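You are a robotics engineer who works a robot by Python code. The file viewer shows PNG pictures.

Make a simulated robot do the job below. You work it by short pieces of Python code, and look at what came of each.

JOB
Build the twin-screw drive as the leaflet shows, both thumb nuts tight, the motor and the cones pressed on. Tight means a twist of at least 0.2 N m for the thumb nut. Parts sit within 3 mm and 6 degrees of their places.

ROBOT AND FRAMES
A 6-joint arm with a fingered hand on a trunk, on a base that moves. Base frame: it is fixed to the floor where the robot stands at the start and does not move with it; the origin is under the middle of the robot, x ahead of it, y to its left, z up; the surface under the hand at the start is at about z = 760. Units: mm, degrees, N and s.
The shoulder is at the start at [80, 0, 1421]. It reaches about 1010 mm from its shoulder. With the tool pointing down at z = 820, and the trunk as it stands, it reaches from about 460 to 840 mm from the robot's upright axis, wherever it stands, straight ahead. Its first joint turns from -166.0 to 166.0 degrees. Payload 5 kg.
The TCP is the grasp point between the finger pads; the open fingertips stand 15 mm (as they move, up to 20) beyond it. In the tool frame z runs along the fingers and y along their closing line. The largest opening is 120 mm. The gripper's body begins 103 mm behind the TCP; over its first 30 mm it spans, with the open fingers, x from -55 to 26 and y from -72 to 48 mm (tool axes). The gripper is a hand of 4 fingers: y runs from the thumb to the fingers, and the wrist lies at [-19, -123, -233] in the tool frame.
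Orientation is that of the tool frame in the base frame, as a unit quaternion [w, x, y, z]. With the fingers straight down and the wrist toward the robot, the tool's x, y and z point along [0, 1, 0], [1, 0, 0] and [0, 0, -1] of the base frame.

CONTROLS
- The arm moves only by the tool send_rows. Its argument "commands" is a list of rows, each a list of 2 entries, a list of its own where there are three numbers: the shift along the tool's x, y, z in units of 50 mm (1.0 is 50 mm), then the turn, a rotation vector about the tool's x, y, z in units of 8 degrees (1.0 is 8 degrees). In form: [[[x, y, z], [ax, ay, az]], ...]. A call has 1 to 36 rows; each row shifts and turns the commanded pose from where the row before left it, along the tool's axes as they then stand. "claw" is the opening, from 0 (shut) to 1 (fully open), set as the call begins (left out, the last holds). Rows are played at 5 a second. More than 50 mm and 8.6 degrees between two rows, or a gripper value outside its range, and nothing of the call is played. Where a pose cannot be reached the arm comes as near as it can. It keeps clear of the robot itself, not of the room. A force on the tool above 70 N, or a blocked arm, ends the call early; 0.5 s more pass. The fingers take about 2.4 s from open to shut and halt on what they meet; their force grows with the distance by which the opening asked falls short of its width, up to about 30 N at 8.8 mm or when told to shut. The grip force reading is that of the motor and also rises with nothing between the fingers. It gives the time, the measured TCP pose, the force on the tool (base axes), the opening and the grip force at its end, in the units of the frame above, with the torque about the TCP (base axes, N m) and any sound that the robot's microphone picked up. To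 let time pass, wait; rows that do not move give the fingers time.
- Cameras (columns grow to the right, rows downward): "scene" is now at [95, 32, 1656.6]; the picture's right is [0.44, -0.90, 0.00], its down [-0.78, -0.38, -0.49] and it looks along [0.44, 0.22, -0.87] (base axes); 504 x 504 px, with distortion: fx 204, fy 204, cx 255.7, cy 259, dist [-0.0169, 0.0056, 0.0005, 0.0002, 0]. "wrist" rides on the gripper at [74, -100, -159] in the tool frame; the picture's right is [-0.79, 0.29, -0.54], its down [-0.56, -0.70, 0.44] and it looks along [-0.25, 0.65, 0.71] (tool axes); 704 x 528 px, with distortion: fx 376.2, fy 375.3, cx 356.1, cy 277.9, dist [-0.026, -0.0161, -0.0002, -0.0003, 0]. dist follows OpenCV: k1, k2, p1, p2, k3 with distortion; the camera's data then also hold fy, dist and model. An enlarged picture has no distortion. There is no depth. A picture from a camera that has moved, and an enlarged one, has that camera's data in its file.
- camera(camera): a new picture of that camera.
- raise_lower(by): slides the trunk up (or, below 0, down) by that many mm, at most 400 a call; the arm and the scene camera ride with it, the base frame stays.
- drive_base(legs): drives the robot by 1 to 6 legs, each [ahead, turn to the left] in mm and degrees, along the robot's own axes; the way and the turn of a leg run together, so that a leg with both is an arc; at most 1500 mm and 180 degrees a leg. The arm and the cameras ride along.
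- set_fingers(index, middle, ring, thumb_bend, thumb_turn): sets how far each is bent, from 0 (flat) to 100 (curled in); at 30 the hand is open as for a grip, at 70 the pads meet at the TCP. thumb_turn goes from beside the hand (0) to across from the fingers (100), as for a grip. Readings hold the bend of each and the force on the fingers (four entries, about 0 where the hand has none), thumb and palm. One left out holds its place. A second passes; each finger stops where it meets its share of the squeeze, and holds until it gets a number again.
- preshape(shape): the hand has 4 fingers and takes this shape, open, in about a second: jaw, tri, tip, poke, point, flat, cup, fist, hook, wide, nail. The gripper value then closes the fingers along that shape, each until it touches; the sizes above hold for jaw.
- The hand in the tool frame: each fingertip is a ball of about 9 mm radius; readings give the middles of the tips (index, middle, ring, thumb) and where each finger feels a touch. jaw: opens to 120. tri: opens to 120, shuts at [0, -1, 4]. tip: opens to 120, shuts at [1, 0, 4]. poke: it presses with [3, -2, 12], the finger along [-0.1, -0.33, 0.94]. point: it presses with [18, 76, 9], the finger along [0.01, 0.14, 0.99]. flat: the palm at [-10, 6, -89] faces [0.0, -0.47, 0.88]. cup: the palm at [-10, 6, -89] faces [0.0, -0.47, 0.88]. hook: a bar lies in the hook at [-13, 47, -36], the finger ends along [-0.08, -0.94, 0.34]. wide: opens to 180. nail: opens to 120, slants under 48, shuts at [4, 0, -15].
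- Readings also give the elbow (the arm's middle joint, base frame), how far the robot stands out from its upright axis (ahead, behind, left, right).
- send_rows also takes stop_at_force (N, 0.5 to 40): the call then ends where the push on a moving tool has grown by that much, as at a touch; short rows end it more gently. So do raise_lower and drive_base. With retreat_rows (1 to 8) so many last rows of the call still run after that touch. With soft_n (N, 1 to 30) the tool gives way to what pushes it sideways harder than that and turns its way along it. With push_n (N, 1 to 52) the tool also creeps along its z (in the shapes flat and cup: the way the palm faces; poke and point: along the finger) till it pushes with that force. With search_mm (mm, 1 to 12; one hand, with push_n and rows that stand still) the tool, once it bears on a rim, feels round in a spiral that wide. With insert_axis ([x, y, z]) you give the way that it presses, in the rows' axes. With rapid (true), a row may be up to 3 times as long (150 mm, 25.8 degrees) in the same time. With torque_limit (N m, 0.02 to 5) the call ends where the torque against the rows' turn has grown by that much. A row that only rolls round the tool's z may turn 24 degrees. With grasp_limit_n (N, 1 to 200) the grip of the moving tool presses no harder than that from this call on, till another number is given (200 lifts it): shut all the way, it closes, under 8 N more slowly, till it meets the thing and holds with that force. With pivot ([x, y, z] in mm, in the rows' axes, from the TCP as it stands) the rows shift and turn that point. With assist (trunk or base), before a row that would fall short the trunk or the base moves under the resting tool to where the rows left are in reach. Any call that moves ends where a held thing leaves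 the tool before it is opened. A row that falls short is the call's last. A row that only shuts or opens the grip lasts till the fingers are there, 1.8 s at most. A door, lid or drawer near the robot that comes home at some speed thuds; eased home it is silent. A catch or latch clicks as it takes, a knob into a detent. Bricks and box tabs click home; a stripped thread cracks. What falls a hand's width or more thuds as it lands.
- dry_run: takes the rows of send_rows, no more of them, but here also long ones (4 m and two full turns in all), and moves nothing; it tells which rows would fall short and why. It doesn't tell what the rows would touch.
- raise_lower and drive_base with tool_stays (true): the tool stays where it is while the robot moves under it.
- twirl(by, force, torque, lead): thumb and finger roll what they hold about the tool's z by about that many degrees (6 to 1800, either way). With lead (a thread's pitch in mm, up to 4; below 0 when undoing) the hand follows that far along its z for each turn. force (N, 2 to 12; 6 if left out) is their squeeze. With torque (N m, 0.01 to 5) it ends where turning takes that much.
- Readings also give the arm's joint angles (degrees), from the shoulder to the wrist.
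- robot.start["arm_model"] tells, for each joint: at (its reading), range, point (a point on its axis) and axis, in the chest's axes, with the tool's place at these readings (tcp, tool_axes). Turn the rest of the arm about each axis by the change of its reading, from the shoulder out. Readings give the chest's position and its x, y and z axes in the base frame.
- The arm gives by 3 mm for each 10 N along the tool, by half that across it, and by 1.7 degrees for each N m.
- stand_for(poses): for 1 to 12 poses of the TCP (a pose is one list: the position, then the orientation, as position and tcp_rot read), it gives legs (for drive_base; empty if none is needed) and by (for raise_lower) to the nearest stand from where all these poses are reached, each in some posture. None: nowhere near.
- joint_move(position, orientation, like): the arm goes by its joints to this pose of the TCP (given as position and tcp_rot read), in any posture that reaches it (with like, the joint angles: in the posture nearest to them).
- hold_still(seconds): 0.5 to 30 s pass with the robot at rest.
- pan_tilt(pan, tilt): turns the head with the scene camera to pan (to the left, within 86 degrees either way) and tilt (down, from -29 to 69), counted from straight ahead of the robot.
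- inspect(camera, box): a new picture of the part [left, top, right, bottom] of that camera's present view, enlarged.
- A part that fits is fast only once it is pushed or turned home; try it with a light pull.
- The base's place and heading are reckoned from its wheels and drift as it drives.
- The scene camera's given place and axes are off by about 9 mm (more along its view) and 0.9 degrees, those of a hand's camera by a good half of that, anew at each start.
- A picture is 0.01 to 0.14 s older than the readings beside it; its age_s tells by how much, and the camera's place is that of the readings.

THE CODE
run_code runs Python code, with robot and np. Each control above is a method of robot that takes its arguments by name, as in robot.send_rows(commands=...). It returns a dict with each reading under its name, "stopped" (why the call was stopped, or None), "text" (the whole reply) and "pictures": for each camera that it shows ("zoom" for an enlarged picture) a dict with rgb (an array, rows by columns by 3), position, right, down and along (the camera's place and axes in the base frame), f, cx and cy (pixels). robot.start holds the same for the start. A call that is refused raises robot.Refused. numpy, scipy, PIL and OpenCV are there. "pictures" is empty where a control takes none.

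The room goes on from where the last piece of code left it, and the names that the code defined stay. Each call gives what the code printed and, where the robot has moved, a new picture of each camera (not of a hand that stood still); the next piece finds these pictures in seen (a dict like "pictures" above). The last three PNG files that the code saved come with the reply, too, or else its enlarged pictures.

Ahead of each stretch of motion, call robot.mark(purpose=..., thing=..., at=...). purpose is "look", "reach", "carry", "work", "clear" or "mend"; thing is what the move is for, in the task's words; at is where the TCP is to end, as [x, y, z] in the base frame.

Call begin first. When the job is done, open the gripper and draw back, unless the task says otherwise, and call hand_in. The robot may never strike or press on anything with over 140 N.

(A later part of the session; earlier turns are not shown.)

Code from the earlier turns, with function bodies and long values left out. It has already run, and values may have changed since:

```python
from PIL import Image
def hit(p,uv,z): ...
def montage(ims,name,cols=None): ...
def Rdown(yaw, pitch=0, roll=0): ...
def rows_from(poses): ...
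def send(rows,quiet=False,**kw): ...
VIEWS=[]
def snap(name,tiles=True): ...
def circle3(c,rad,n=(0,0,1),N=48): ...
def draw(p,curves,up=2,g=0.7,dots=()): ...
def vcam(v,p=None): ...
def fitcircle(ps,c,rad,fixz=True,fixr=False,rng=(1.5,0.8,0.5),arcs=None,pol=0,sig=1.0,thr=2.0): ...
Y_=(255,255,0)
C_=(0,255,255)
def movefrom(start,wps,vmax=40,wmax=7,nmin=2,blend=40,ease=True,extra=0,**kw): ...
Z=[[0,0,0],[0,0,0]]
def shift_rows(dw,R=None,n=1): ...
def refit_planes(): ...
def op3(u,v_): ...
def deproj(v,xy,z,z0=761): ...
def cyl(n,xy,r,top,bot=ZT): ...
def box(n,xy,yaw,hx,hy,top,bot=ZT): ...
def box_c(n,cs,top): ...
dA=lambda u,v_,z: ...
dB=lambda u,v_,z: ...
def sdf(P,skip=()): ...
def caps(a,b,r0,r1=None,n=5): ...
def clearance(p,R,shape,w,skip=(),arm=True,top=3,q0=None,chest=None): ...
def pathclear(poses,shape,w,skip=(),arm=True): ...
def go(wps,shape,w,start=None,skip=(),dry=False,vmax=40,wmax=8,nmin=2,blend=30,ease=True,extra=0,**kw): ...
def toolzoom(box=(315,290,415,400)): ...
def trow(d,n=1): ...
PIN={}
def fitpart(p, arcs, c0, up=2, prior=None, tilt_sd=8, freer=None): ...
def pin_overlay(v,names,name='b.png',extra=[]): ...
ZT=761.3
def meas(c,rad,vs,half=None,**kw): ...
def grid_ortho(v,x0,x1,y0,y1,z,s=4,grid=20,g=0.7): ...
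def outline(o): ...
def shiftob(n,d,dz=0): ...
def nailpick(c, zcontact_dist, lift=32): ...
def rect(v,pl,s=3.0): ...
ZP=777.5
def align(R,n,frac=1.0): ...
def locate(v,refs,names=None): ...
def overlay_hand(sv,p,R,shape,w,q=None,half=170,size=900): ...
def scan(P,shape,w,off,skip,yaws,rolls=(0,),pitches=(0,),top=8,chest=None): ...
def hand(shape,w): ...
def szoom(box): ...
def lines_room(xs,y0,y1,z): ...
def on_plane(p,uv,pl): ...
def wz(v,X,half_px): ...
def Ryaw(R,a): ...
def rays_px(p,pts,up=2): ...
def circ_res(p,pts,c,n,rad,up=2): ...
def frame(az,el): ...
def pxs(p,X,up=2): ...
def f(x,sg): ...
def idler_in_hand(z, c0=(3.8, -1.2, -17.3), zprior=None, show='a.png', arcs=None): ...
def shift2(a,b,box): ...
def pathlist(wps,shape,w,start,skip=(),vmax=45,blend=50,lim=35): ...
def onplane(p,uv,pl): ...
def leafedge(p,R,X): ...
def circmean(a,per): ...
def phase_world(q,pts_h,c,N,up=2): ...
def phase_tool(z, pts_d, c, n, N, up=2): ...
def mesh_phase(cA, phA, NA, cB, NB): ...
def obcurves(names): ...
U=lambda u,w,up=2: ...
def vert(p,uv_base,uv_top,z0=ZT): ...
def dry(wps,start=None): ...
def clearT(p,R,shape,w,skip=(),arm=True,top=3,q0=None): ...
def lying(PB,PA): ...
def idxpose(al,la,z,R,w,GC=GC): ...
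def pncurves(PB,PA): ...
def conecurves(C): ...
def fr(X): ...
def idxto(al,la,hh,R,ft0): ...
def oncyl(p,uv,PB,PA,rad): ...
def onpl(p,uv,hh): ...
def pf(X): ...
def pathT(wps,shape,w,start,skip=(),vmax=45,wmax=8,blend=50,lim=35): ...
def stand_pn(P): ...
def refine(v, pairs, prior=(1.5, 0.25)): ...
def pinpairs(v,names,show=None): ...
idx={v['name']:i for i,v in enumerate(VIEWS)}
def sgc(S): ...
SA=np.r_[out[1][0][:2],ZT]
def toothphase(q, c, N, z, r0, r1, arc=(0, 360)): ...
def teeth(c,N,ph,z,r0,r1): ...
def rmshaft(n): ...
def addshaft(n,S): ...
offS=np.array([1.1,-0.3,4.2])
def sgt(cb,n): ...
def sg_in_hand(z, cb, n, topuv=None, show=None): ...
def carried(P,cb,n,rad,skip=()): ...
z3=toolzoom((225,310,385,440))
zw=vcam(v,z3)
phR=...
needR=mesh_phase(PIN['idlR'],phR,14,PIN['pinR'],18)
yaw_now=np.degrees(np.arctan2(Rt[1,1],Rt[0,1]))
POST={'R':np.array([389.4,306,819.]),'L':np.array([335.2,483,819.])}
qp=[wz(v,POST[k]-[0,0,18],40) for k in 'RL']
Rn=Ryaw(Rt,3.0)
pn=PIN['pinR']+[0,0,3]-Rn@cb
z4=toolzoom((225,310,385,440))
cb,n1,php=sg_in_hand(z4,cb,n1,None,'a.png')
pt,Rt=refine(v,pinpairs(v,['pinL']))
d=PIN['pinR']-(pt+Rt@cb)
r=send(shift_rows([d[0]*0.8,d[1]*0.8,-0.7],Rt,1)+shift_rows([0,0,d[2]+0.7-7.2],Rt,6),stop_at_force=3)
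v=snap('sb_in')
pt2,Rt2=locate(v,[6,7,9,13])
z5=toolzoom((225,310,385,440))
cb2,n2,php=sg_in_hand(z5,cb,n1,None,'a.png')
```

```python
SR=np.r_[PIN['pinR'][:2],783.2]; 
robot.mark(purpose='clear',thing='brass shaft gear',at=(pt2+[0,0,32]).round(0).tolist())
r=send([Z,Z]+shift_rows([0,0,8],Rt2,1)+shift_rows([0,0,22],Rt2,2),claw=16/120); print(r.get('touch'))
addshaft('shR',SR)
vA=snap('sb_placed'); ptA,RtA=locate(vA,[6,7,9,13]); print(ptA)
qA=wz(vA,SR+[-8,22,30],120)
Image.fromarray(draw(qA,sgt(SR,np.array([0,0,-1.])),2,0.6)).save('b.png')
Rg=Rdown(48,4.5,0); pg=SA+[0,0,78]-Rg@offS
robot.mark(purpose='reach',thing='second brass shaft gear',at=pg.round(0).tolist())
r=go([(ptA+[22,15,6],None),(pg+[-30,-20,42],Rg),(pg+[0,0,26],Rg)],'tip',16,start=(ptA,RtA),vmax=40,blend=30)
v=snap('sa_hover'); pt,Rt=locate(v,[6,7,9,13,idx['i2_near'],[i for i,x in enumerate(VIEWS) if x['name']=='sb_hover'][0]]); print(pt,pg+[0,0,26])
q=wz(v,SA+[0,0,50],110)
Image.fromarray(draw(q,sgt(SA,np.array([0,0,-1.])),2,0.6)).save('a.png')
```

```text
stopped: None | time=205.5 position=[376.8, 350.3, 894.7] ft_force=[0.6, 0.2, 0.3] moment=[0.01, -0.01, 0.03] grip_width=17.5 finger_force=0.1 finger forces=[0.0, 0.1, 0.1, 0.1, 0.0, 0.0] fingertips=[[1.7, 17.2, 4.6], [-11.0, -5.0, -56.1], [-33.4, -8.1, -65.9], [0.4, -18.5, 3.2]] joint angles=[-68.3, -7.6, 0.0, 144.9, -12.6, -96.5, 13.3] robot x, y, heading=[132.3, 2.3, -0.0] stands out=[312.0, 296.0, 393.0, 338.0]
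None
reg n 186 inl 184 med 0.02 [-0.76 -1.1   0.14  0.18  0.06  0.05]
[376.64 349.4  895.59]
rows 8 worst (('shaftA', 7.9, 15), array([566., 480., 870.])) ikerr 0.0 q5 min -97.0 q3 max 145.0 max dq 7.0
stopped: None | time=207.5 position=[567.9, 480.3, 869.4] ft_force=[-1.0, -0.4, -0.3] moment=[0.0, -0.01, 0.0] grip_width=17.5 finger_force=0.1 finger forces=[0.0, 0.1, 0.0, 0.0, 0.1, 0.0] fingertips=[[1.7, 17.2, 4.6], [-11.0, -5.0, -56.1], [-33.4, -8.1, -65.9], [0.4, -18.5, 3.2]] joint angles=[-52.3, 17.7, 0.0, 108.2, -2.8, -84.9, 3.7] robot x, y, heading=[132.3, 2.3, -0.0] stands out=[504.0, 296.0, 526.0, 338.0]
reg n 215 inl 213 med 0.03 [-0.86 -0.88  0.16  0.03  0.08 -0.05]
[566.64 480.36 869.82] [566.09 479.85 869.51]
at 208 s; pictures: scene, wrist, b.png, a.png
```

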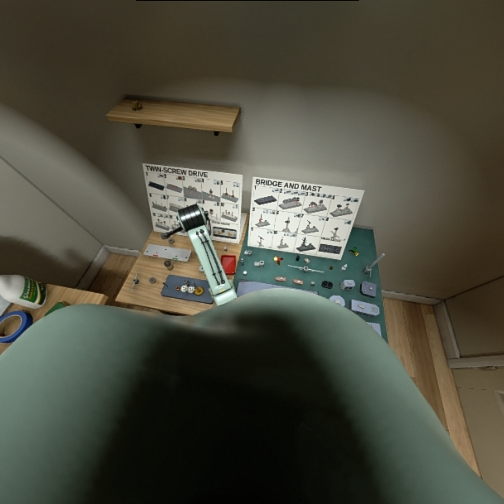

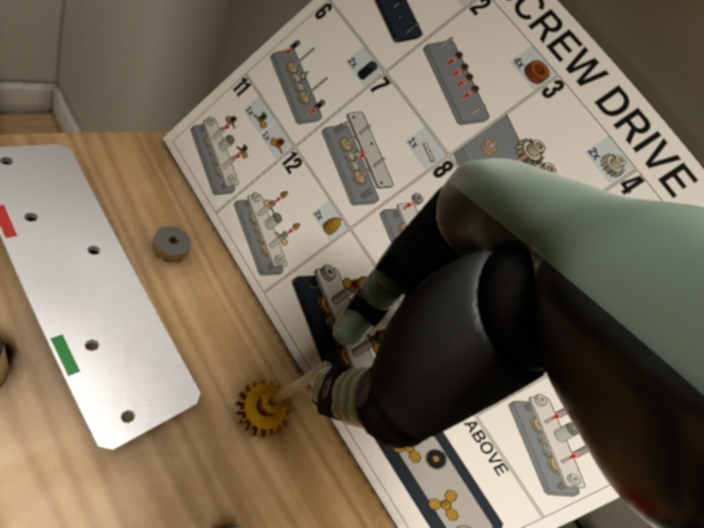

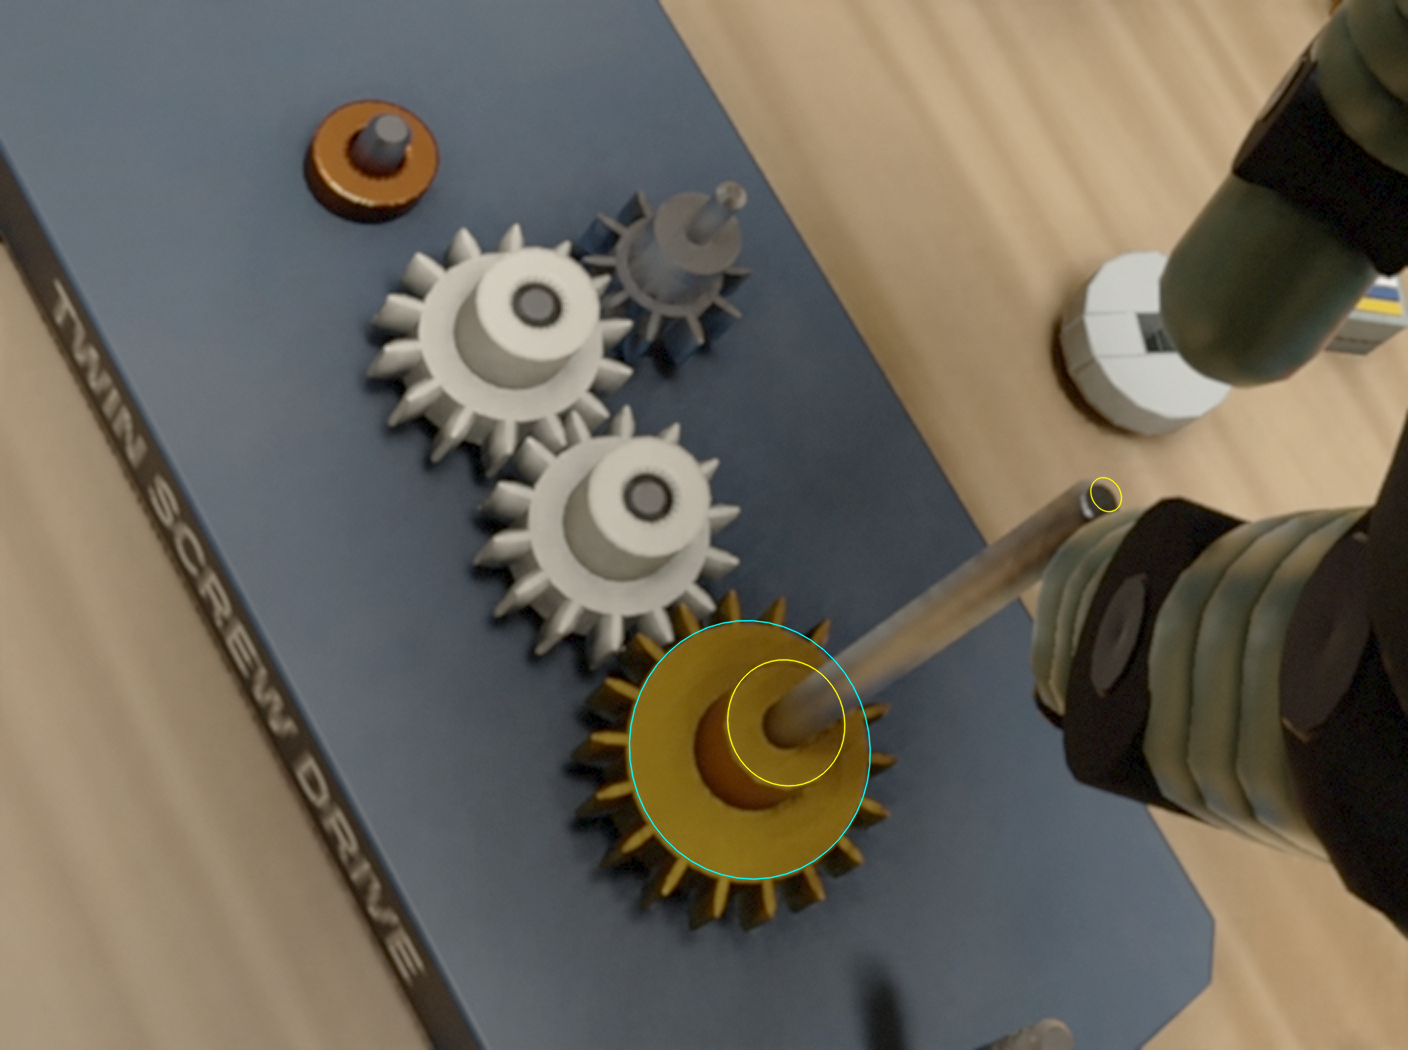

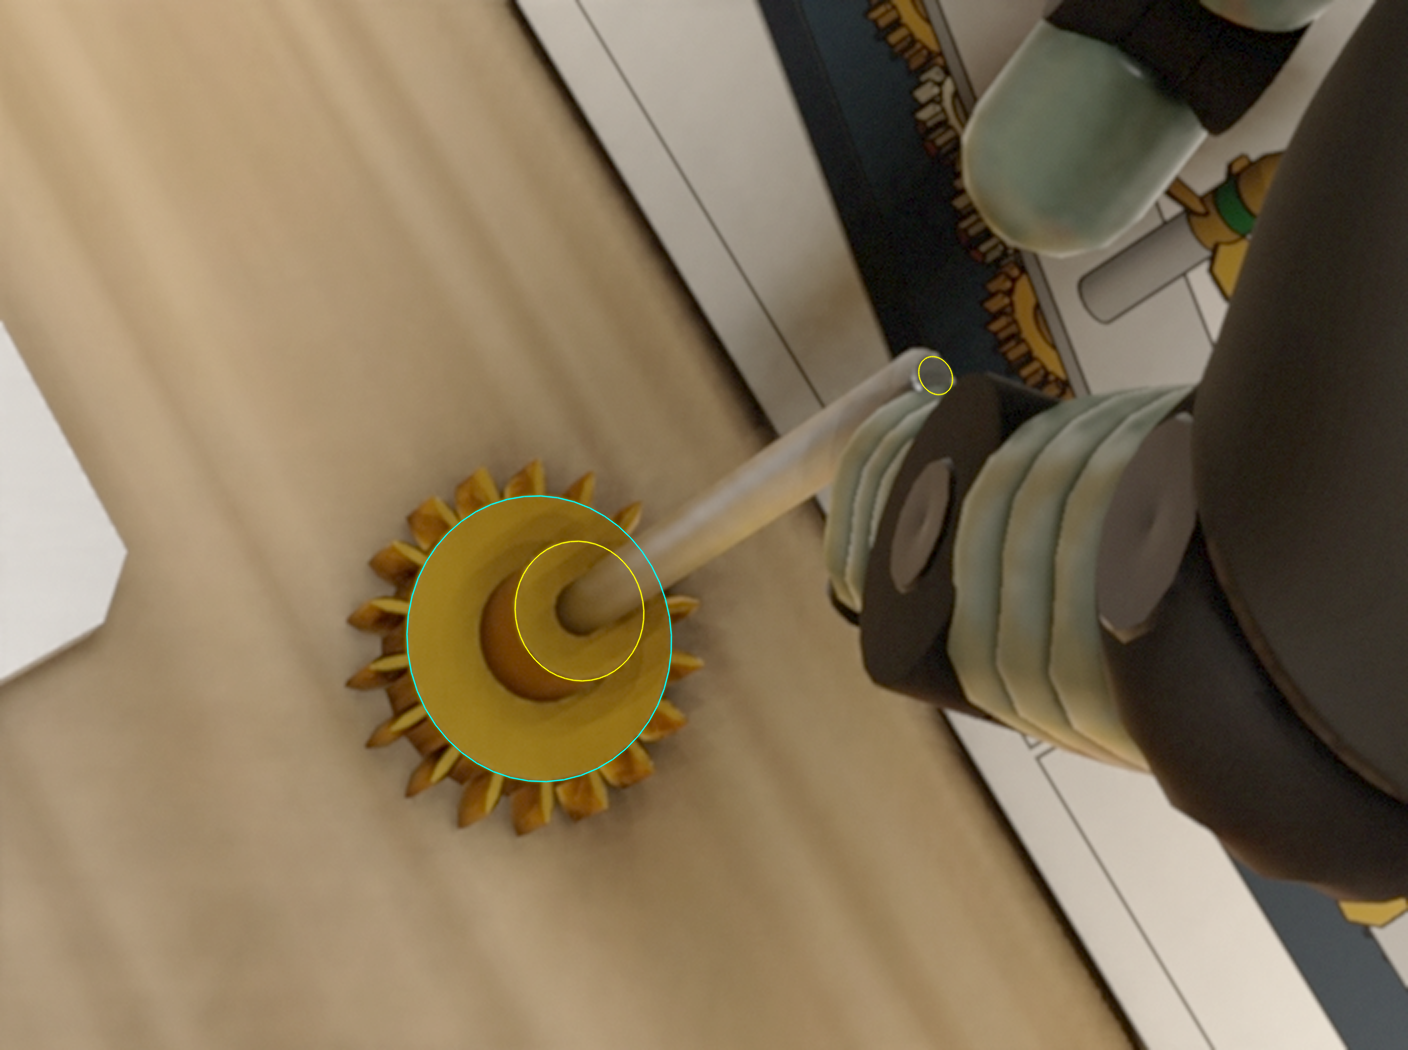

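```python
rmshaft('shaftA')
offS=np.array([1.5,-0.6,4.2]); pg=SA+[0,0,78]-Rt@offS
r=movefrom((pt,Rt),[(pg+[0,0,16],Rt),(pg,Rt)],vmax=9,blend=4,claw=14/120)
r=send([Z]*4,claw=0,grasp_limit_n=7); print(r.get('touch'))
v=snap('sa_grip'); pt,Rt=locate(v,[6,7,9,13,idx['i2_near'],len(VIEWS)-2]); print(pt,pg)
cb0=Rt.T@(SA-pt); n0=Rt.T@[0,0,-1.]
robot.mark(purpose='carry',thing='second brass shaft gear',at=[351,438,866])
r=send(shift_rows([0,0,14],Rt,3)); print(r.get('touch'))
z2=toolzoom((225,310,385,440))
Image.fromarray(draw(z2,sgt(cb0,n0),2,0.6)).save('a.png')
```

```text
stopped: None | time=208.8 position=[567.2, 480.6, 841.1] ft_force=[1.0, 0.8, -0.4] moment=[-0.03, -0.01, -0.04] grip_width=12.1 finger_force=0.1 finger forces=[0.1, 0.1, 0.0, 0.0, 0.0, 0.0] fingertips=[[1.7, 17.2, 4.6], [-11.1, -5.0, -54.1], [-32.2, -7.1, -64.3], [-0.3, -17.0, 4.9]] joint angles=[-52.3, 15.7, 0.0, 105.9, -2.9, -80.5, 3.9] robot x, y, heading=[132.3, 2.3, -0.0] stands out=[503.0, 296.0, 525.0, 338.0]
stopped: None | time=210.6 position=[567.2, 480.6, 841.2] ft_force=[-0.1, 0.2, 0.1] moment=[-0.01, -0.01, 0.0] grip_width=0.2 finger_force=6.9 finger forces=[7.1, 0.1, 0.0, 0.0, 6.9, 0.1] fingertips=[[1.9, 8.2, 5.9], [-11.6, -4.9, -67.7], [-32.6, -5.7, -76.2], [-0.6, -11.1, 3.7]] joint angles=[-52.3, 15.7, 0.0, 105.9, -2.9, -80.5, 3.9] robot x, y, heading=[132.3, 2.3, -0.0] stands out=[503.0, 296.0, 526.0, 338.0]
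[[1.6, 2.9, 4.5], None, None, [1.0, -3.3, 3.9]]
reg n 248 inl 245 med 0.02 [-1.18 -0.62 -0.05 -0.02  0.12 -0.  ]
[566.19 480.04 842.23] [566.62 479.82 843.53]
stopped: None | time=211.7 position=[566.9, 481.3, 856.8] ft_force=[0.0, 0.2, -0.9] moment=[0.0, -0.01, 0.0] grip_width=0.2 finger_force=6.8 finger forces=[6.8, 0.0, 0.0, 0.0, 7.0, 0.0] fingertips=[[1.9, 8.2, 5.9], [-10.8, -2.6, -68.7], [-32.3, -5.2, -78.2], [-0.6, -11.1, 3.7]] joint angles=[-52.3, 16.6, 0.0, 107.3, -2.8, -82.8, 3.7] robot x, y, heading=[132.3, 2.3, -0.0] stands out=[503.0, 296.0, 525.0, 338.0]
[[1.5, 2.8, 5.1], None, None, [0.8, -2.9, 3.8]]
at 212 s; pictures: scene, wrist, a.png
```

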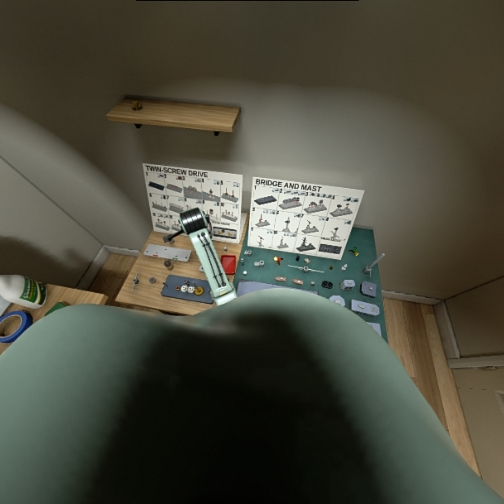

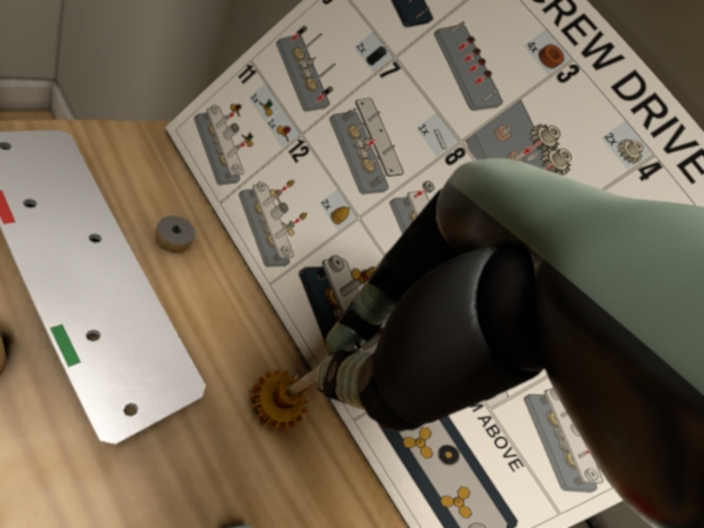

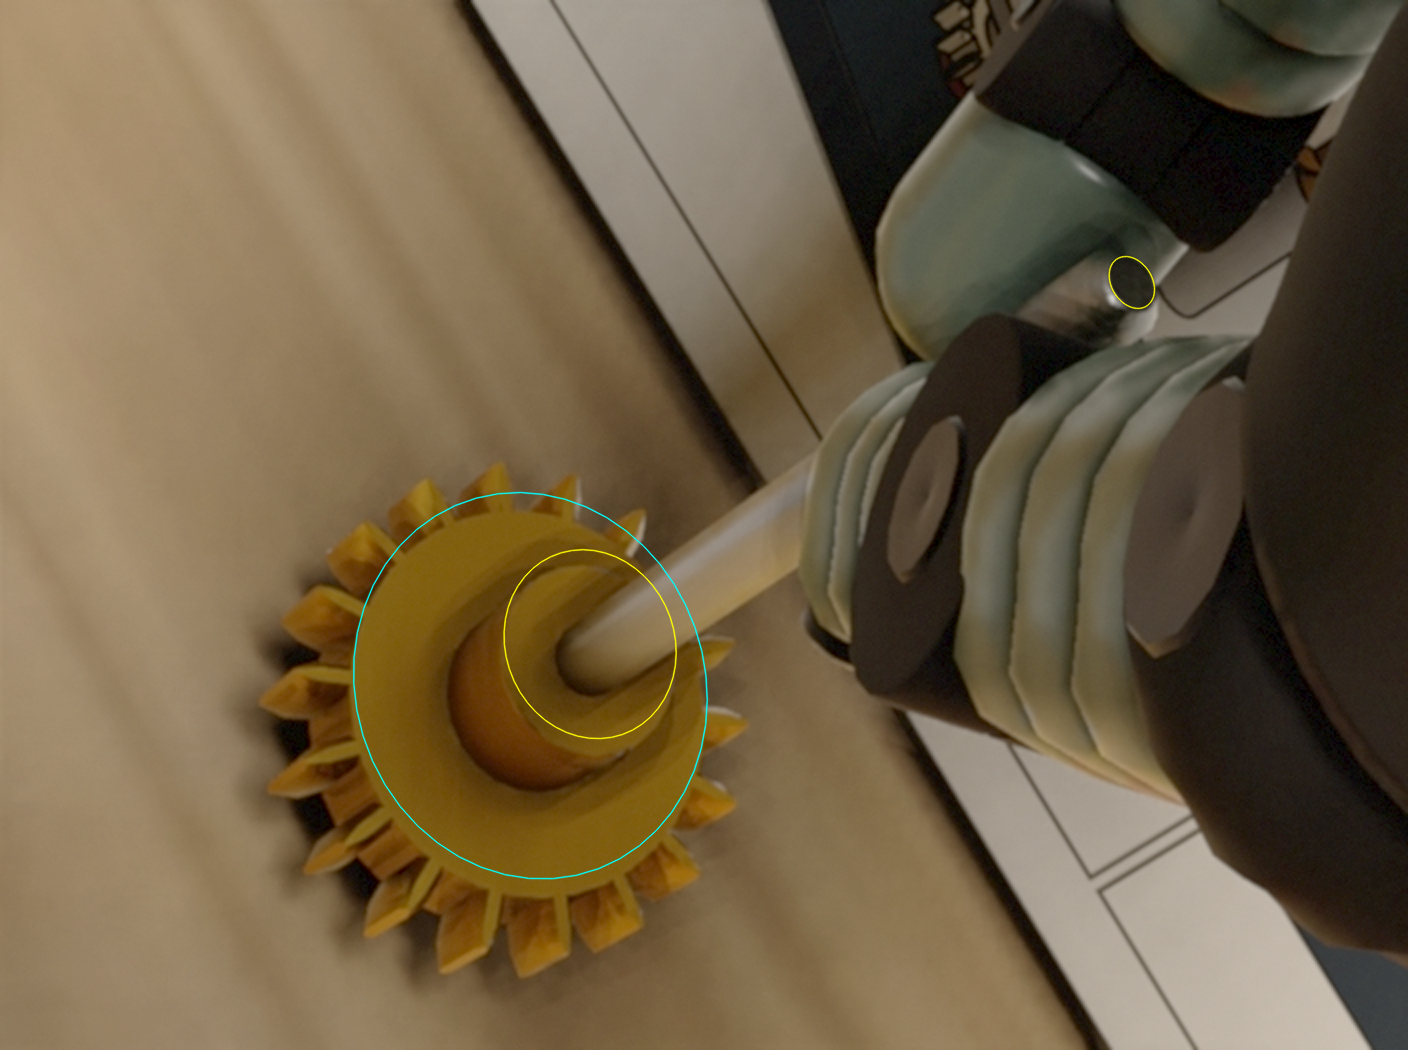

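```python
cb,n1,php=sg_in_hand(z2,cb0+[-0.3,-1.3,0],(n0+[-0.003,-0.014,0])/np.linalg.norm(n0+[-0.003,-0.014,0]),U(1132,283))
phL=phase_world(qA,[(p,790.7) for p in [(517,224),(464,228),(417,253),(388,293),(570,241),(610,275),(631,323),(632,371)]],PIN['idlL'],14)
needL=mesh_phase(PIN['idlL'],phL,14,PIN['pinL'],18)
pl_=pt+[0,0,14]
yw=(needL-php-40)%20+40; Rp=align(Rdown(yw,5,0),n1); pp=PIN['pinL']+[0,0,6.5]-Rp@cb; print(phL,yw,pp)
wps=[(pl_+[-5,0,34],None),(pp+[50,28,16],Rp),(pp+[6,5,8],Rp),(pp,Rp)]
P=pathT(wps,'tip',5,(pl_,Rt),vmax=28,blend=18,lim=25)
print(carried(P,cb,n1,19.8))
assert min(c[0] for c in carried(P,cb,n1,19.8))>4
r=send(rows_from(P)+[Z]); print(r.get('touch'))
v=snap('sa_over'); pt,Rt=locate(v,[6,7,9,13,20,24,27]); print(pt,pp)
z3=toolzoom((225,310,385,440))
print(shift2(z2,z3,(185,265,340,440)),shift2(z2,z3,(545,120,585,165)))
Image.fromarray(draw(z3,sgt(cb,n1),2,0.6)).save('a.png')
```

```text
cb [ 0.51 -7.99 80.65] n [-0.   -0.09  1.  ] r 15.44 inl 95 phase 12.0
  r 15.6 a 24.3;  r 15.4 a 24.2;  r 15.5 a 25.1;  r 15.7 a 24.3;  r 15.8 a 23.7;  r 16.0 a 24.5;  r 15.8 a 24.0;  r 16.0 a 25.0;
24.381661541043087 48.24315451413071 [349.73 439.24 877.52]
rows 12 max dq 3.0
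[(21.3, 'leaf1'), (22.1, 'top'), (29.5, 'top'), (31.6, 'top'), (31.9, 'top'), (32.5, 'top'), (33.0, 'top'), (36.2, 'top'), (34.6, 'base'), (22.7, 'pnh'), (12.5, 'pnh'), (7.6, 'idl1h'), (4.7, 'idl1h')]
stopped: None | time=214.5 position=[351.7, 439.8, 878.4] ft_force=[-0.1, 0.1, -1.2] moment=[-0.02, -0.01, -0.01] grip_width=0.2 finger_force=6.9 finger forces=[7.3, 0.0, 0.0, 0.0, 7.2, 0.1] fingertips=[[1.9, 8.2, 5.9], [-10.8, -2.6, -68.7], [-32.3, -5.2, -78.2], [0.5, -10.5, 4.4]] joint angles=[-79.1, 1.5, 0.0, 131.5, -20.4, -94.9, 22.3] robot x, y, heading=[132.3, 2.3, -0.0] stands out=[296.0, 296.0, 484.0, 338.0]
[[2.1, 3.7, 4.2], None, None, [1.3, -3.6, 4.9]]
reg n 238 inl 232 med 0.02 [-1.14 -0.74 -0.38  0.13  0.07 -0.01]
[351.42 438.93 877.72] [349.73 439.24 877.52]
(0.16, -10.64, 0.73) None
at 215 s; pictures: scene, wrist, a.png
```

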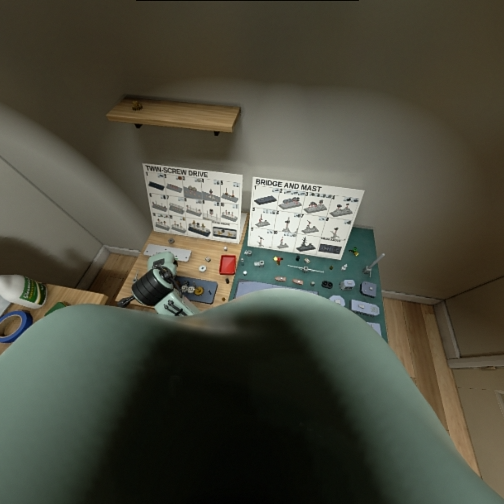

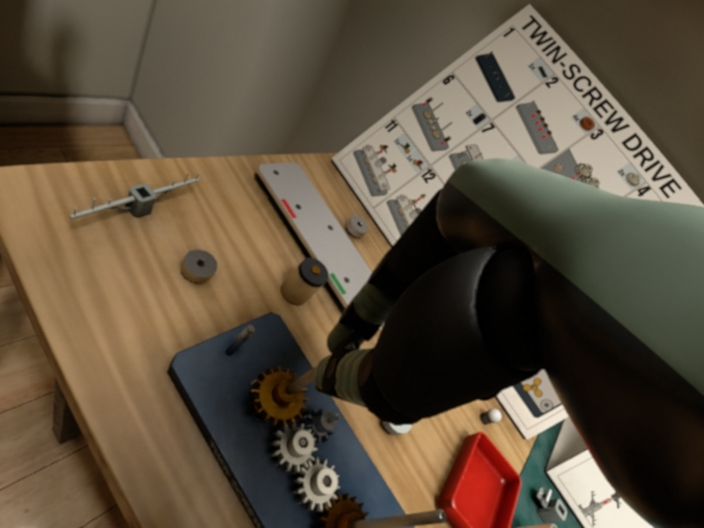

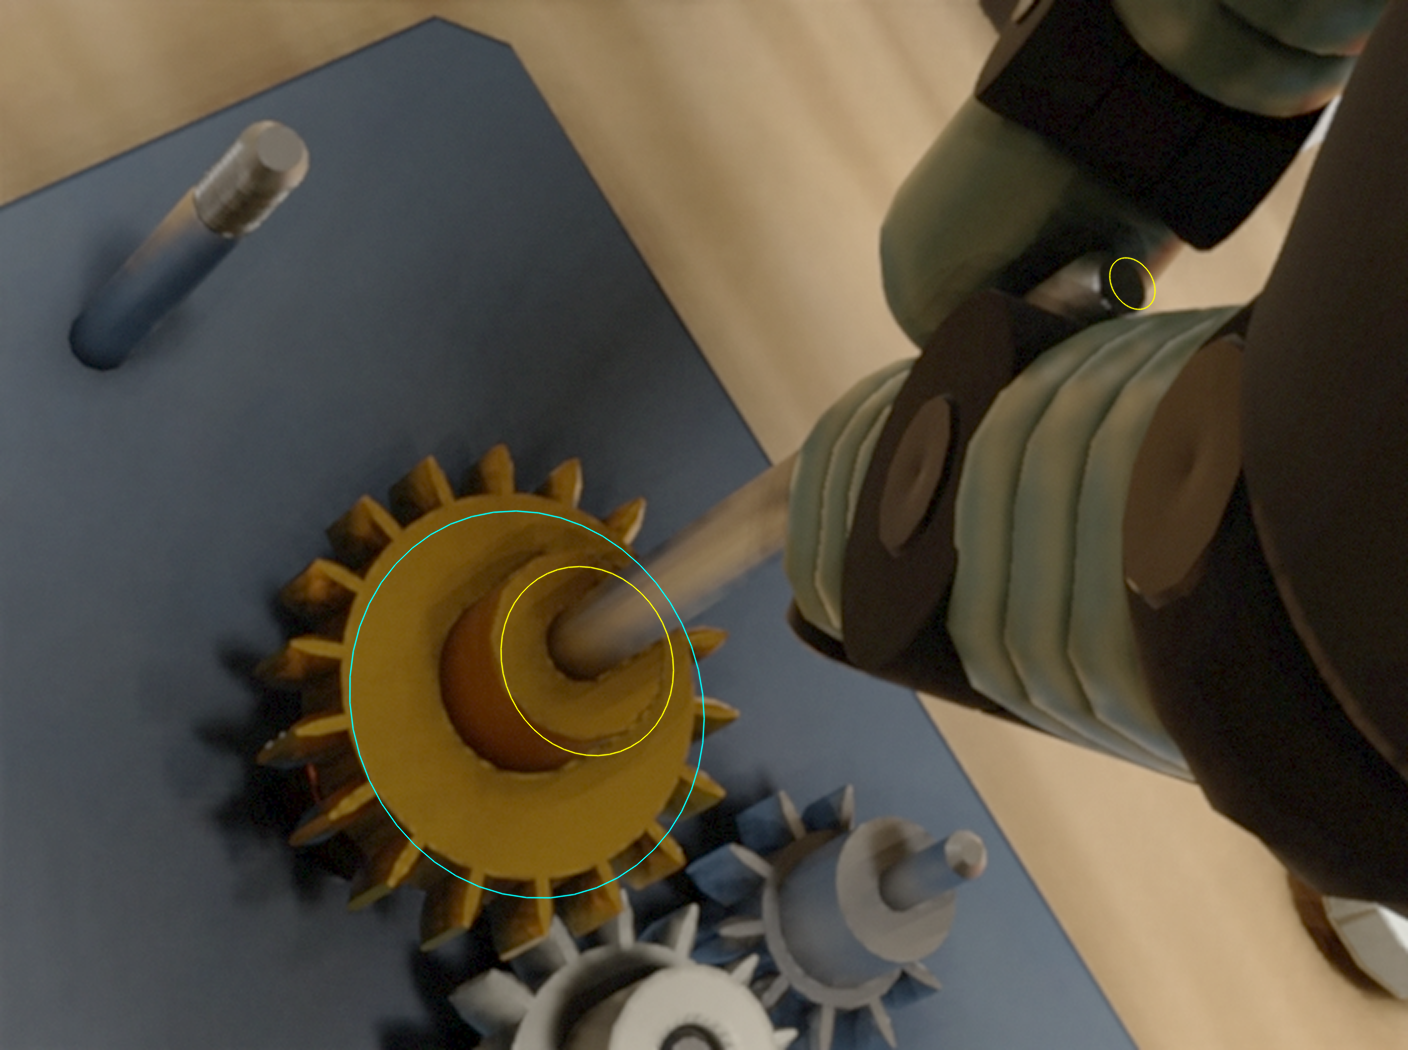

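```python
g=cb+[1.1,0.9,0]; top=hit(z3,U(1124,283),(cb-93*n1)[2]); nn=(g-top)/np.linalg.norm(g-top)
cb,n1,php=sg_in_hand(z3,top+93*nn,nn,U(1124,283))
def postpair(v,k):
    q=wz(v,POST[k],20); c,rr,qq=fitcircle([q],POST[k],1.8,rng=(0.8,0.5,0.3)); print('post',k,(c-POST[k]).round(2),round(rr,2),qq); return (POST[k],c-v['pose'][0])
pr=pinpairs(v,['idlL','idlR']); postpair(v,'L')
yaw_now=np.degrees(np.arctan2(Rt[1,1],Rt[0,1])); turn=(needL-php-yaw_now+10)%20-10
print('turn',turn,'offset',PIN['pinL']-(pt+Rt@cb),'axis',Rt@n1)
Rn=Ryaw(Rt,turn); pn=PIN['pinL']+[0,0,2.7]-Rn@cb
r=movefrom((pt,Rt),[(pn,Rn)],nmin=3,extra=1)
v=snap('sa_near'); pt,Rt=locate(v,[6,7,9,13,20,24,27]); z4=toolzoom((225,310,385,440)); cb,n1,php=sg_in_hand(z4,cb,n1,None,'a.png')
pinpairs(v,['idlL','idlR']); postpair(v,'L')
d=PIN['pinL']-(pt+Rt@cb); print(d,(needL-php-np.degrees(np.arctan2(Rt[1,1],Rt[0,1]))+10)%20-10)
```

```text
cb [ 1.84 -6.95 80.77] n [ 0.   -0.08  1.  ] r 15.42 inl 99 phase 9.75
idlL [-0.12  0.22  0.  ] 2.16 (np.float64(0.08), 71)
idlR [-0.21  0.26  0.  ] 2.2 (np.float64(0.05), 76)
post L [-0.03 -0.19  0.  ] 1.99 (np.float64(0.03), 80)
turn 2.3275059290407825 offset [-1.73 -0.95 -6.68] axis [ 0.01  0.01 -1.  ]
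stopped: None | time=215.5 position=[350.0, 440.7, 874.2] ft_force=[0.0, 0.1, -0.8] moment=[-0.01, -0.03, 0.02] grip_width=0.2 finger_force=7.0 finger forces=[7.1, 0.0, 0.0, 0.0, 7.3, 0.0] fingertips=[[1.9, 8.2, 5.9], [-10.8, -2.6, -68.7], [-32.3, -5.2, -78.2], [0.5, -10.5, 4.4]] joint angles=[-78.3, 0.7, 0.0, 131.6, -18.2, -93.4, 20.5] robot x, y, heading=[132.3, 2.3, -0.0] stands out=[296.0, 296.0, 483.0, 338.0]
reg n 205 inl 203 med 0.02 [-0.39 -2.39 -1.05  0.13  0.11 -0.05]
cb [ 1.4  -6.3  80.82] n [-0.   -0.07  1.  ] r 15.45 inl 103 phase 9.75
idlL [-0.1   0.26  0.  ] 2.21 (np.float64(0.05), 68)
idlR [-0.23  0.25  0.  ] 2.24 (np.float64(0.05), 74)
post L [-0.   -0.19  0.  ] 1.99 (np.float64(0.04), 83)
[-0.39 -0.73 -2.76] 0.011533952285937232
at 216 s; pictures: scene, wrist, a.png
```

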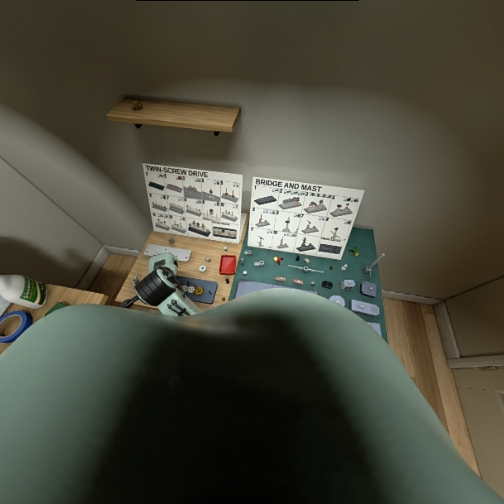

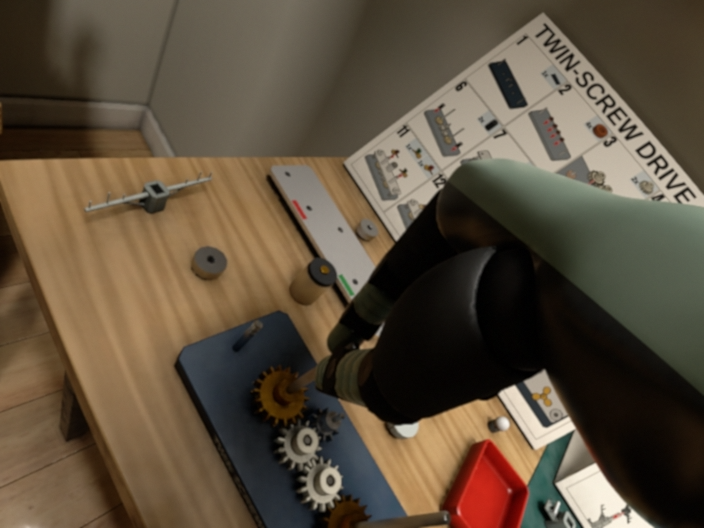

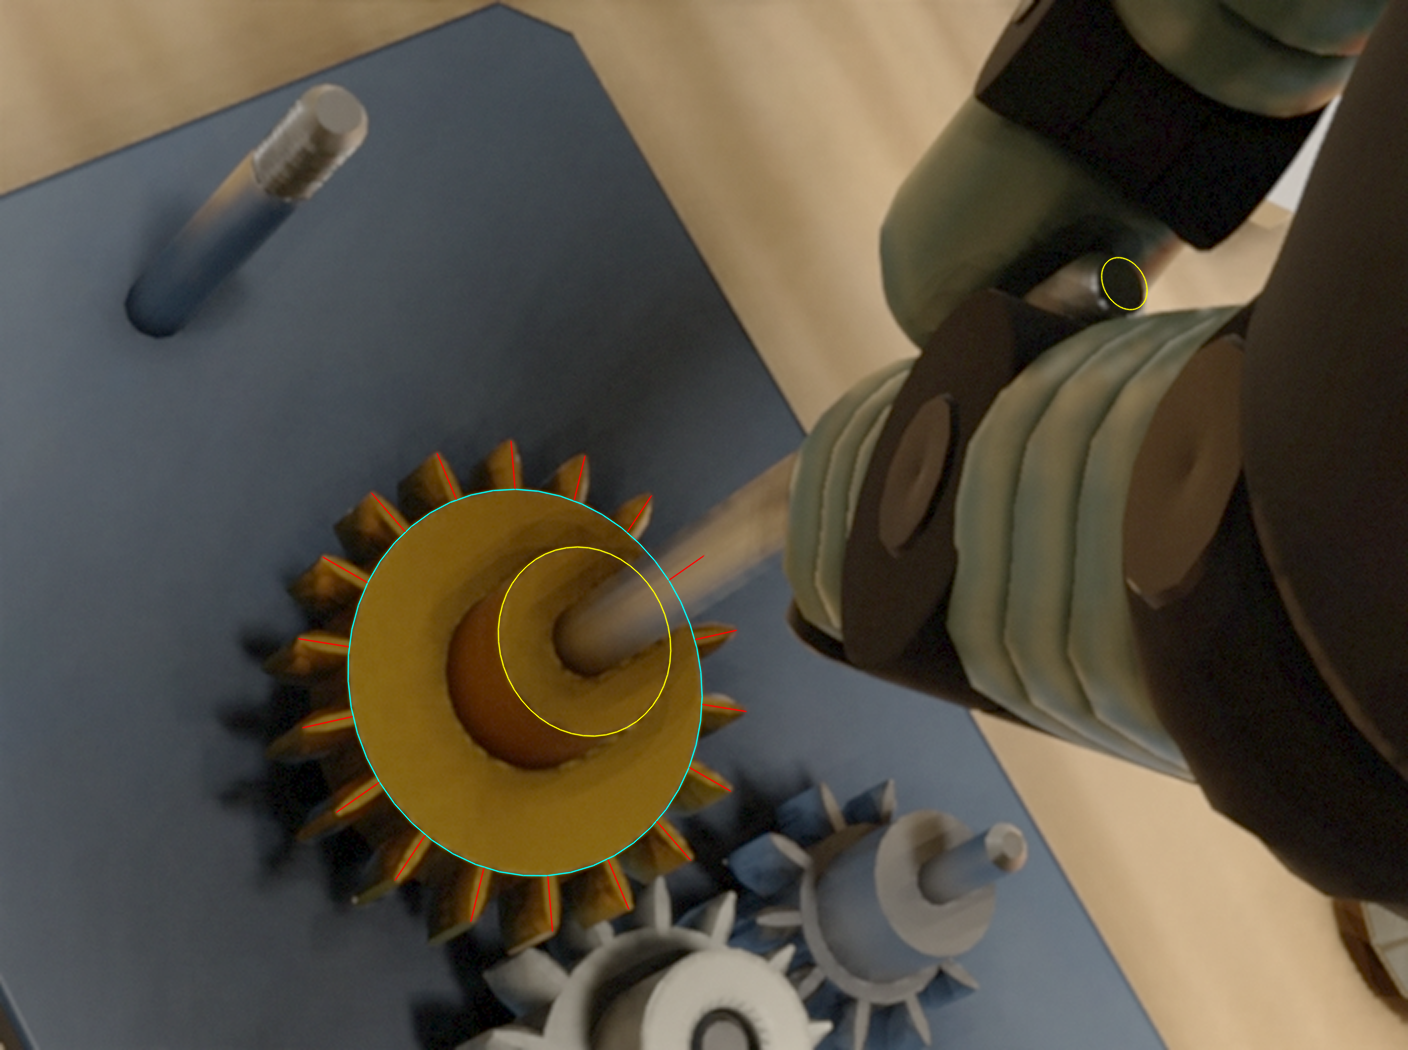

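```python
r=send(shift_rows([d[0]*0.8,d[1]*0.8,-0.7],Rt,1)+shift_rows([0,0,d[2]+0.7-7.2],Rt,6),stop_at_force=3); print(r.get('touch'))
v=snap('sa_in'); pt2,Rt2=locate(v,[6,7,9,13,20,24,27]); z5=toolzoom((225,310,385,440)); cb2,n2,php=sg_in_hand(z5,cb,n1,None,'a.png')
print(pt2+Rt2@cb2,PIN['pinL'],Rt2@n2)
```

```text
stopped: None | time=217.3 position=[349.7, 439.3, 863.5] ft_force=[-0.5, 0.4, -0.3] moment=[0.03, 0.03, -0.02] grip_width=0.2 finger_force=6.8 finger forces=[7.3, 0.0, 0.0, 0.0, 7.3, 0.0] fingertips=[[1.9, 8.2, 5.9], [-10.8, -2.6, -68.7], [-32.3, -5.2, -78.2], [0.5, -10.5, 4.4]] joint angles=[-78.3, -0.2, 0.0, 130.7, -18.2, -91.6, 21.1] robot x, y, heading=[132.3, 2.3, -0.0] stands out=[296.0, 296.0, 483.0, 338.0]
[[1.7, 4.0, 5.1], None, None, [1.5, -3.1, 4.6]]
reg n 197 inl 195 med 0.02 [-0.31 -1.06  0.58  0.02  0.08 -0.03]
cb [ 1.05 -6.91 80.77] n [-0.   -0.08  1.  ] r 15.45 inl 110 phase 9.75
[348.71 439.64 783.27] [348.82 439.57 789.98] [ 0.01  0.01 -1.  ]
at 217 s; pictures: scene, wrist, a.png
```

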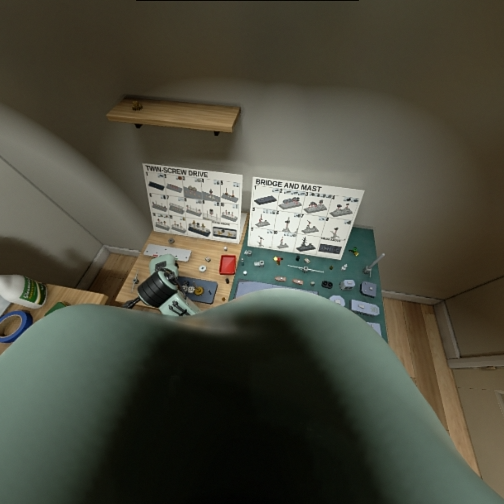

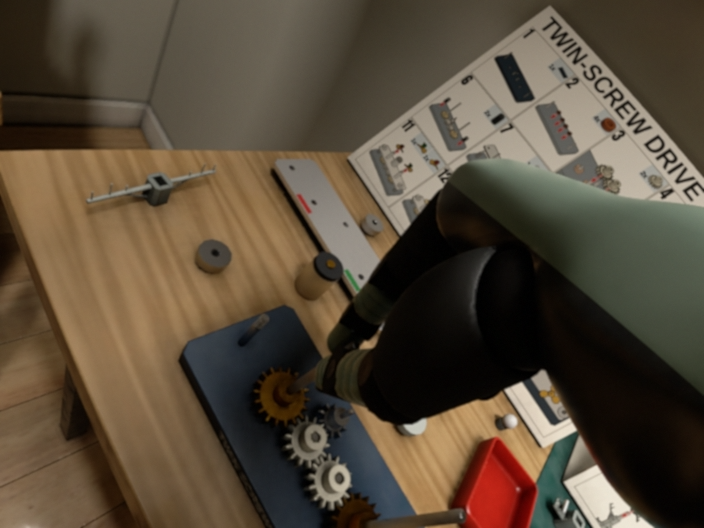

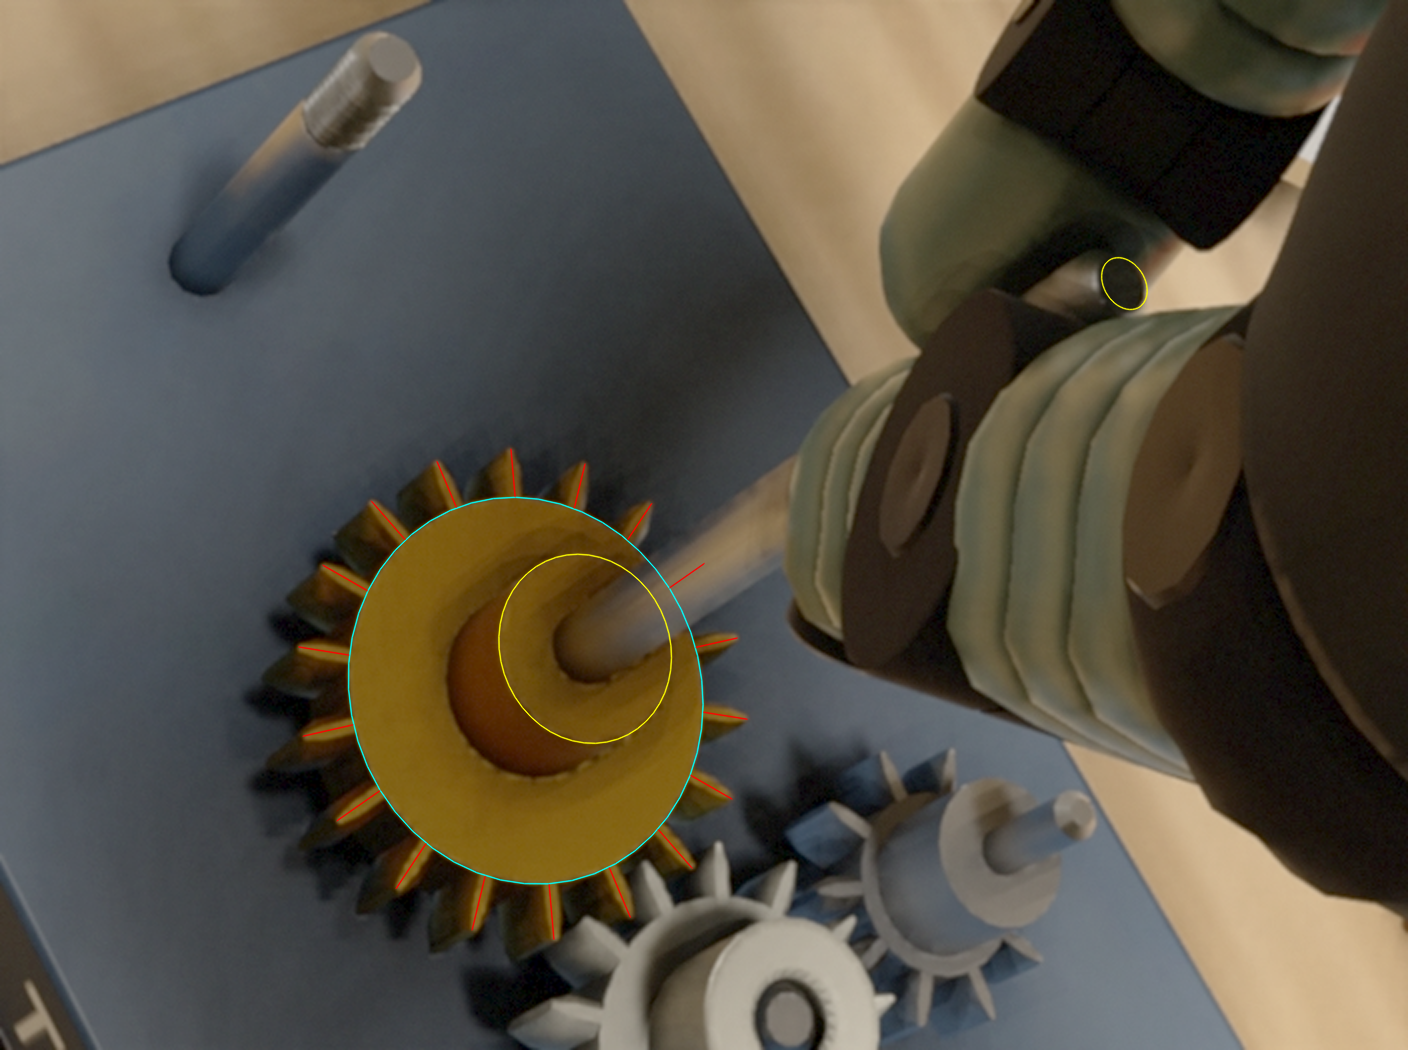

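```python
SL=np.r_[PIN['pinL'][:2],783.2]; addshaft('shL',SL); pS=(pt2,Rt2)
POST['L'][1]-=0.15
offT=np.array([1.2,-0.5,4.2])
for k in 'RL':
    print(k); scan(np.r_[POST[k][:2],ZP+19],'tip',20,offT,('base','post'+k),range(-30,150,10),rolls=(0,-10,-20),top=6)
S1=np.array([466.7,275,ZT]); S2=np.array([696,55,ZT])
for nm,S in (('spacer1',S1),('spacer2',S2)):
    print(nm); scan(S+[0,0,19],'tip',26,offT,(nm,),range(-30,120,10),rolls=(0,-10,-20),top=8)
```

```text
R
yaw,pitch,roll (20, 0, 0) [('shRg', 20.8, 0), ('shR', 25.9, 61), ('shRh', 32.5, 0)] q=[-74. -13. 134. -29. -96.  45.] err=0
yaw,pitch,roll (10, 0, 0) [('shRg', 18.8, 15), ('shR', 28.4, 61), ('shRh', 30.4, 15)] q=[ -77.  -11.  132.  -34. -102.   54.] err=0
yaw,pitch,roll (30, 0, 0) [('shRg', 17.6, 0), ('shR', 23.4, 61), ('shRh', 29.3, 0)] q=[-70. -15. 135. -23. -90.  34.] err=0
yaw,pitch,roll (0, 0, 0) [('shRg', 15.7, 15), ('shRh', 27.1, 15), ('w1', 29.2, 15)] q=[ -79.   -8.  129.  -38. -108.   62.] err=0
yaw,pitch,roll (10, 0, -10) [('shR', 15.3, 61), ('shRg', 18.7, 15), ('shRh', 29.8, 16)] q=[ -80.   -5.  126.  -41. -110.   48.] err=0
yaw,pitch,roll (40, 0, 0) [('shRg', 14.3, 0), ('shR', 19.4, 60), ('shRh', 25.9, 1)] q=[-65. -17. 136. -15. -85.  22.] err=0
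L
yaw,pitch,roll (20, 0, -20) [('shL', 16.8, 49), ('shLg', 18.6, 15), ('shLh', 30.1, 15)] q=[ -91.   19.   94.  -45. -111.   47.] err=0
yaw,pitch,roll (30, 0, -20) [('shLg', 15.4, 15), ('shL', 17.8, 49), ('shLh', 26.8, 15)] q=[ -91.   16.   99.  -43. -106.   39.] err=0
yaw,pitch,roll (40, 0, -20) [('shLg', 12.2, 15), ('shL', 19.4, 49), ('shLh', 23.4, 15)] q=[ -91.   13.  103.  -41. -100.   31.] err=0
yaw,pitch,roll (40, 0, -10) [('shL', 10.0, 45), ('shLg', 11.9, 15), ('shLh', 23.2, 15)] q=[-88.   9. 109. -33. -96.  34.] err=0
yaw,pitch,roll (50, 0, -20) [('shLg', 9.0, 15), ('shLh', 20.0, 15), ('shL', 21.1, 47)] q=[-90.  10. 107. -37. -95.  23.] err=0
yaw,pitch,roll (30, 0, -10) [('shL', 8.8, 48), ('shLg', 15.2, 15), ('shLh', 26.6, 15)] q=[ -89.   12.  106.  -37. -101.   43.] err=0
spacer1
yaw,pitch,roll (80, 0, -20) [('tray', 9.0, 0), ('bplate', 9.4, 16), ('bdeck', 11.0, 19)] q=[-43. -17. 132.   8. -75. -43.] err=0
yaw,pitch,roll (80, 0, -10) [('tray', 8.6, 1), ('bplate', 9.0, 16), ('bdeck', 9.8, 19)] q=[-36. -13. 130.  19. -84. -44.] err=0
yaw,pitch,roll (80, 0, 0) [('tray', 8.0, 1), ('bdeck', 8.1, 19), ('bplate', 8.4, 16)] q=[-30.  -9. 126.  27. -92. -42.] err=0
yaw,pitch,roll (90, 0, -20) [('bplate', 7.9, 16), ('bdeck', 7.9, 19), ('tray', 12.2, 0)] q=[-38. -16. 132.  18. -78. -57.] err=0
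yaw,pitch,roll (90, 0, -10) [('bdeck', 7.4, 19), ('bplate', 7.6, 16), ('tray', 12.2, 0)] q=[-33. -11. 129.  26. -89. -55.] err=0
yaw,pitch,roll (-20, 0, 0) [('tray', 7.1, 2), ('base', 13.5, 16), ('bplate', 17.1, 0)] q=[ -66.   -4.  122.  -40. -110.   69.] err=0
yaw,pitch,roll (90, 0, 0) [('bdeck', 6.5, 19), ('bplate', 7.3, 16), ('tray', 11.5, 1)] q=[-29.  -6. 124.  32. -97. -51.] err=0
yaw,pitch,roll (70, 0, -20) [('tray', 6.0, 1), ('bplate', 11.4, 15), ('bdeck', 15.0, 19)] q=[-49. -18. 133.  -2. -74. -28.] err=0
spacer2
yaw,pitch,roll (-20, 0, -10) [('yard2', 10.7, 17), ('leaf0', 10.9, 0), ('flag2', 13.4, 0)] q=[-17.   5. 112. -28. -90.  27.] err=0
yaw,pitch,roll (-30, 0, 0) [('flag2', 9.6, 0), ('yard2', 12.3, 17), ('leaf0', 13.2, 0)] q=[-15.   3. 114. -25. -89.  39.] err=0
yaw,pitch,roll (-30, 0, -10) [('flag2', 9.6, 0), ('leaf0', 13.3, 0), ('yard2', 13.9, 17)] q=[-19.   7. 109. -33. -95.  36.] err=0
yaw,pitch,roll (50, 0, -10) [('yard2', 9.6, 18), ('flag2', 9.7, 15), ('leaf0', 9.8, 0)] q=[  4.   5. 112.  24. -87. -52.] err=0
yaw,pitch,roll (-20, 0, 0) [('yard2', 9.4, 17), ('leaf0', 10.9, 0), ('flag2', 13.3, 0)] q=[-12.   2. 115. -19. -85.  28.] err=0
yaw,pitch,roll (50, 0, 0) [('flag2', 9.4, 15), ('leaf0', 9.7, 0), ('yard2h', 10.3, 18)] q=[  7.   9. 106.  30. -93. -49.] err=0
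yaw,pitch,roll (-30, 0, -20) [('leaf0', 8.8, 9), ('flag2', 9.7, 0), ('yard2', 15.4, 17)] q=[-22.  11. 102. -41. -99.  33.] err=0
yaw,pitch,roll (-10, 0, -10) [('yard2', 8.2, 17), ('leaf0', 9.1, 0), ('flag2', 17.2, 0)] q=[-15.   3. 114. -22. -86.  17.] err=0
at 217 s; pictures: none, as the robot has not moved
```

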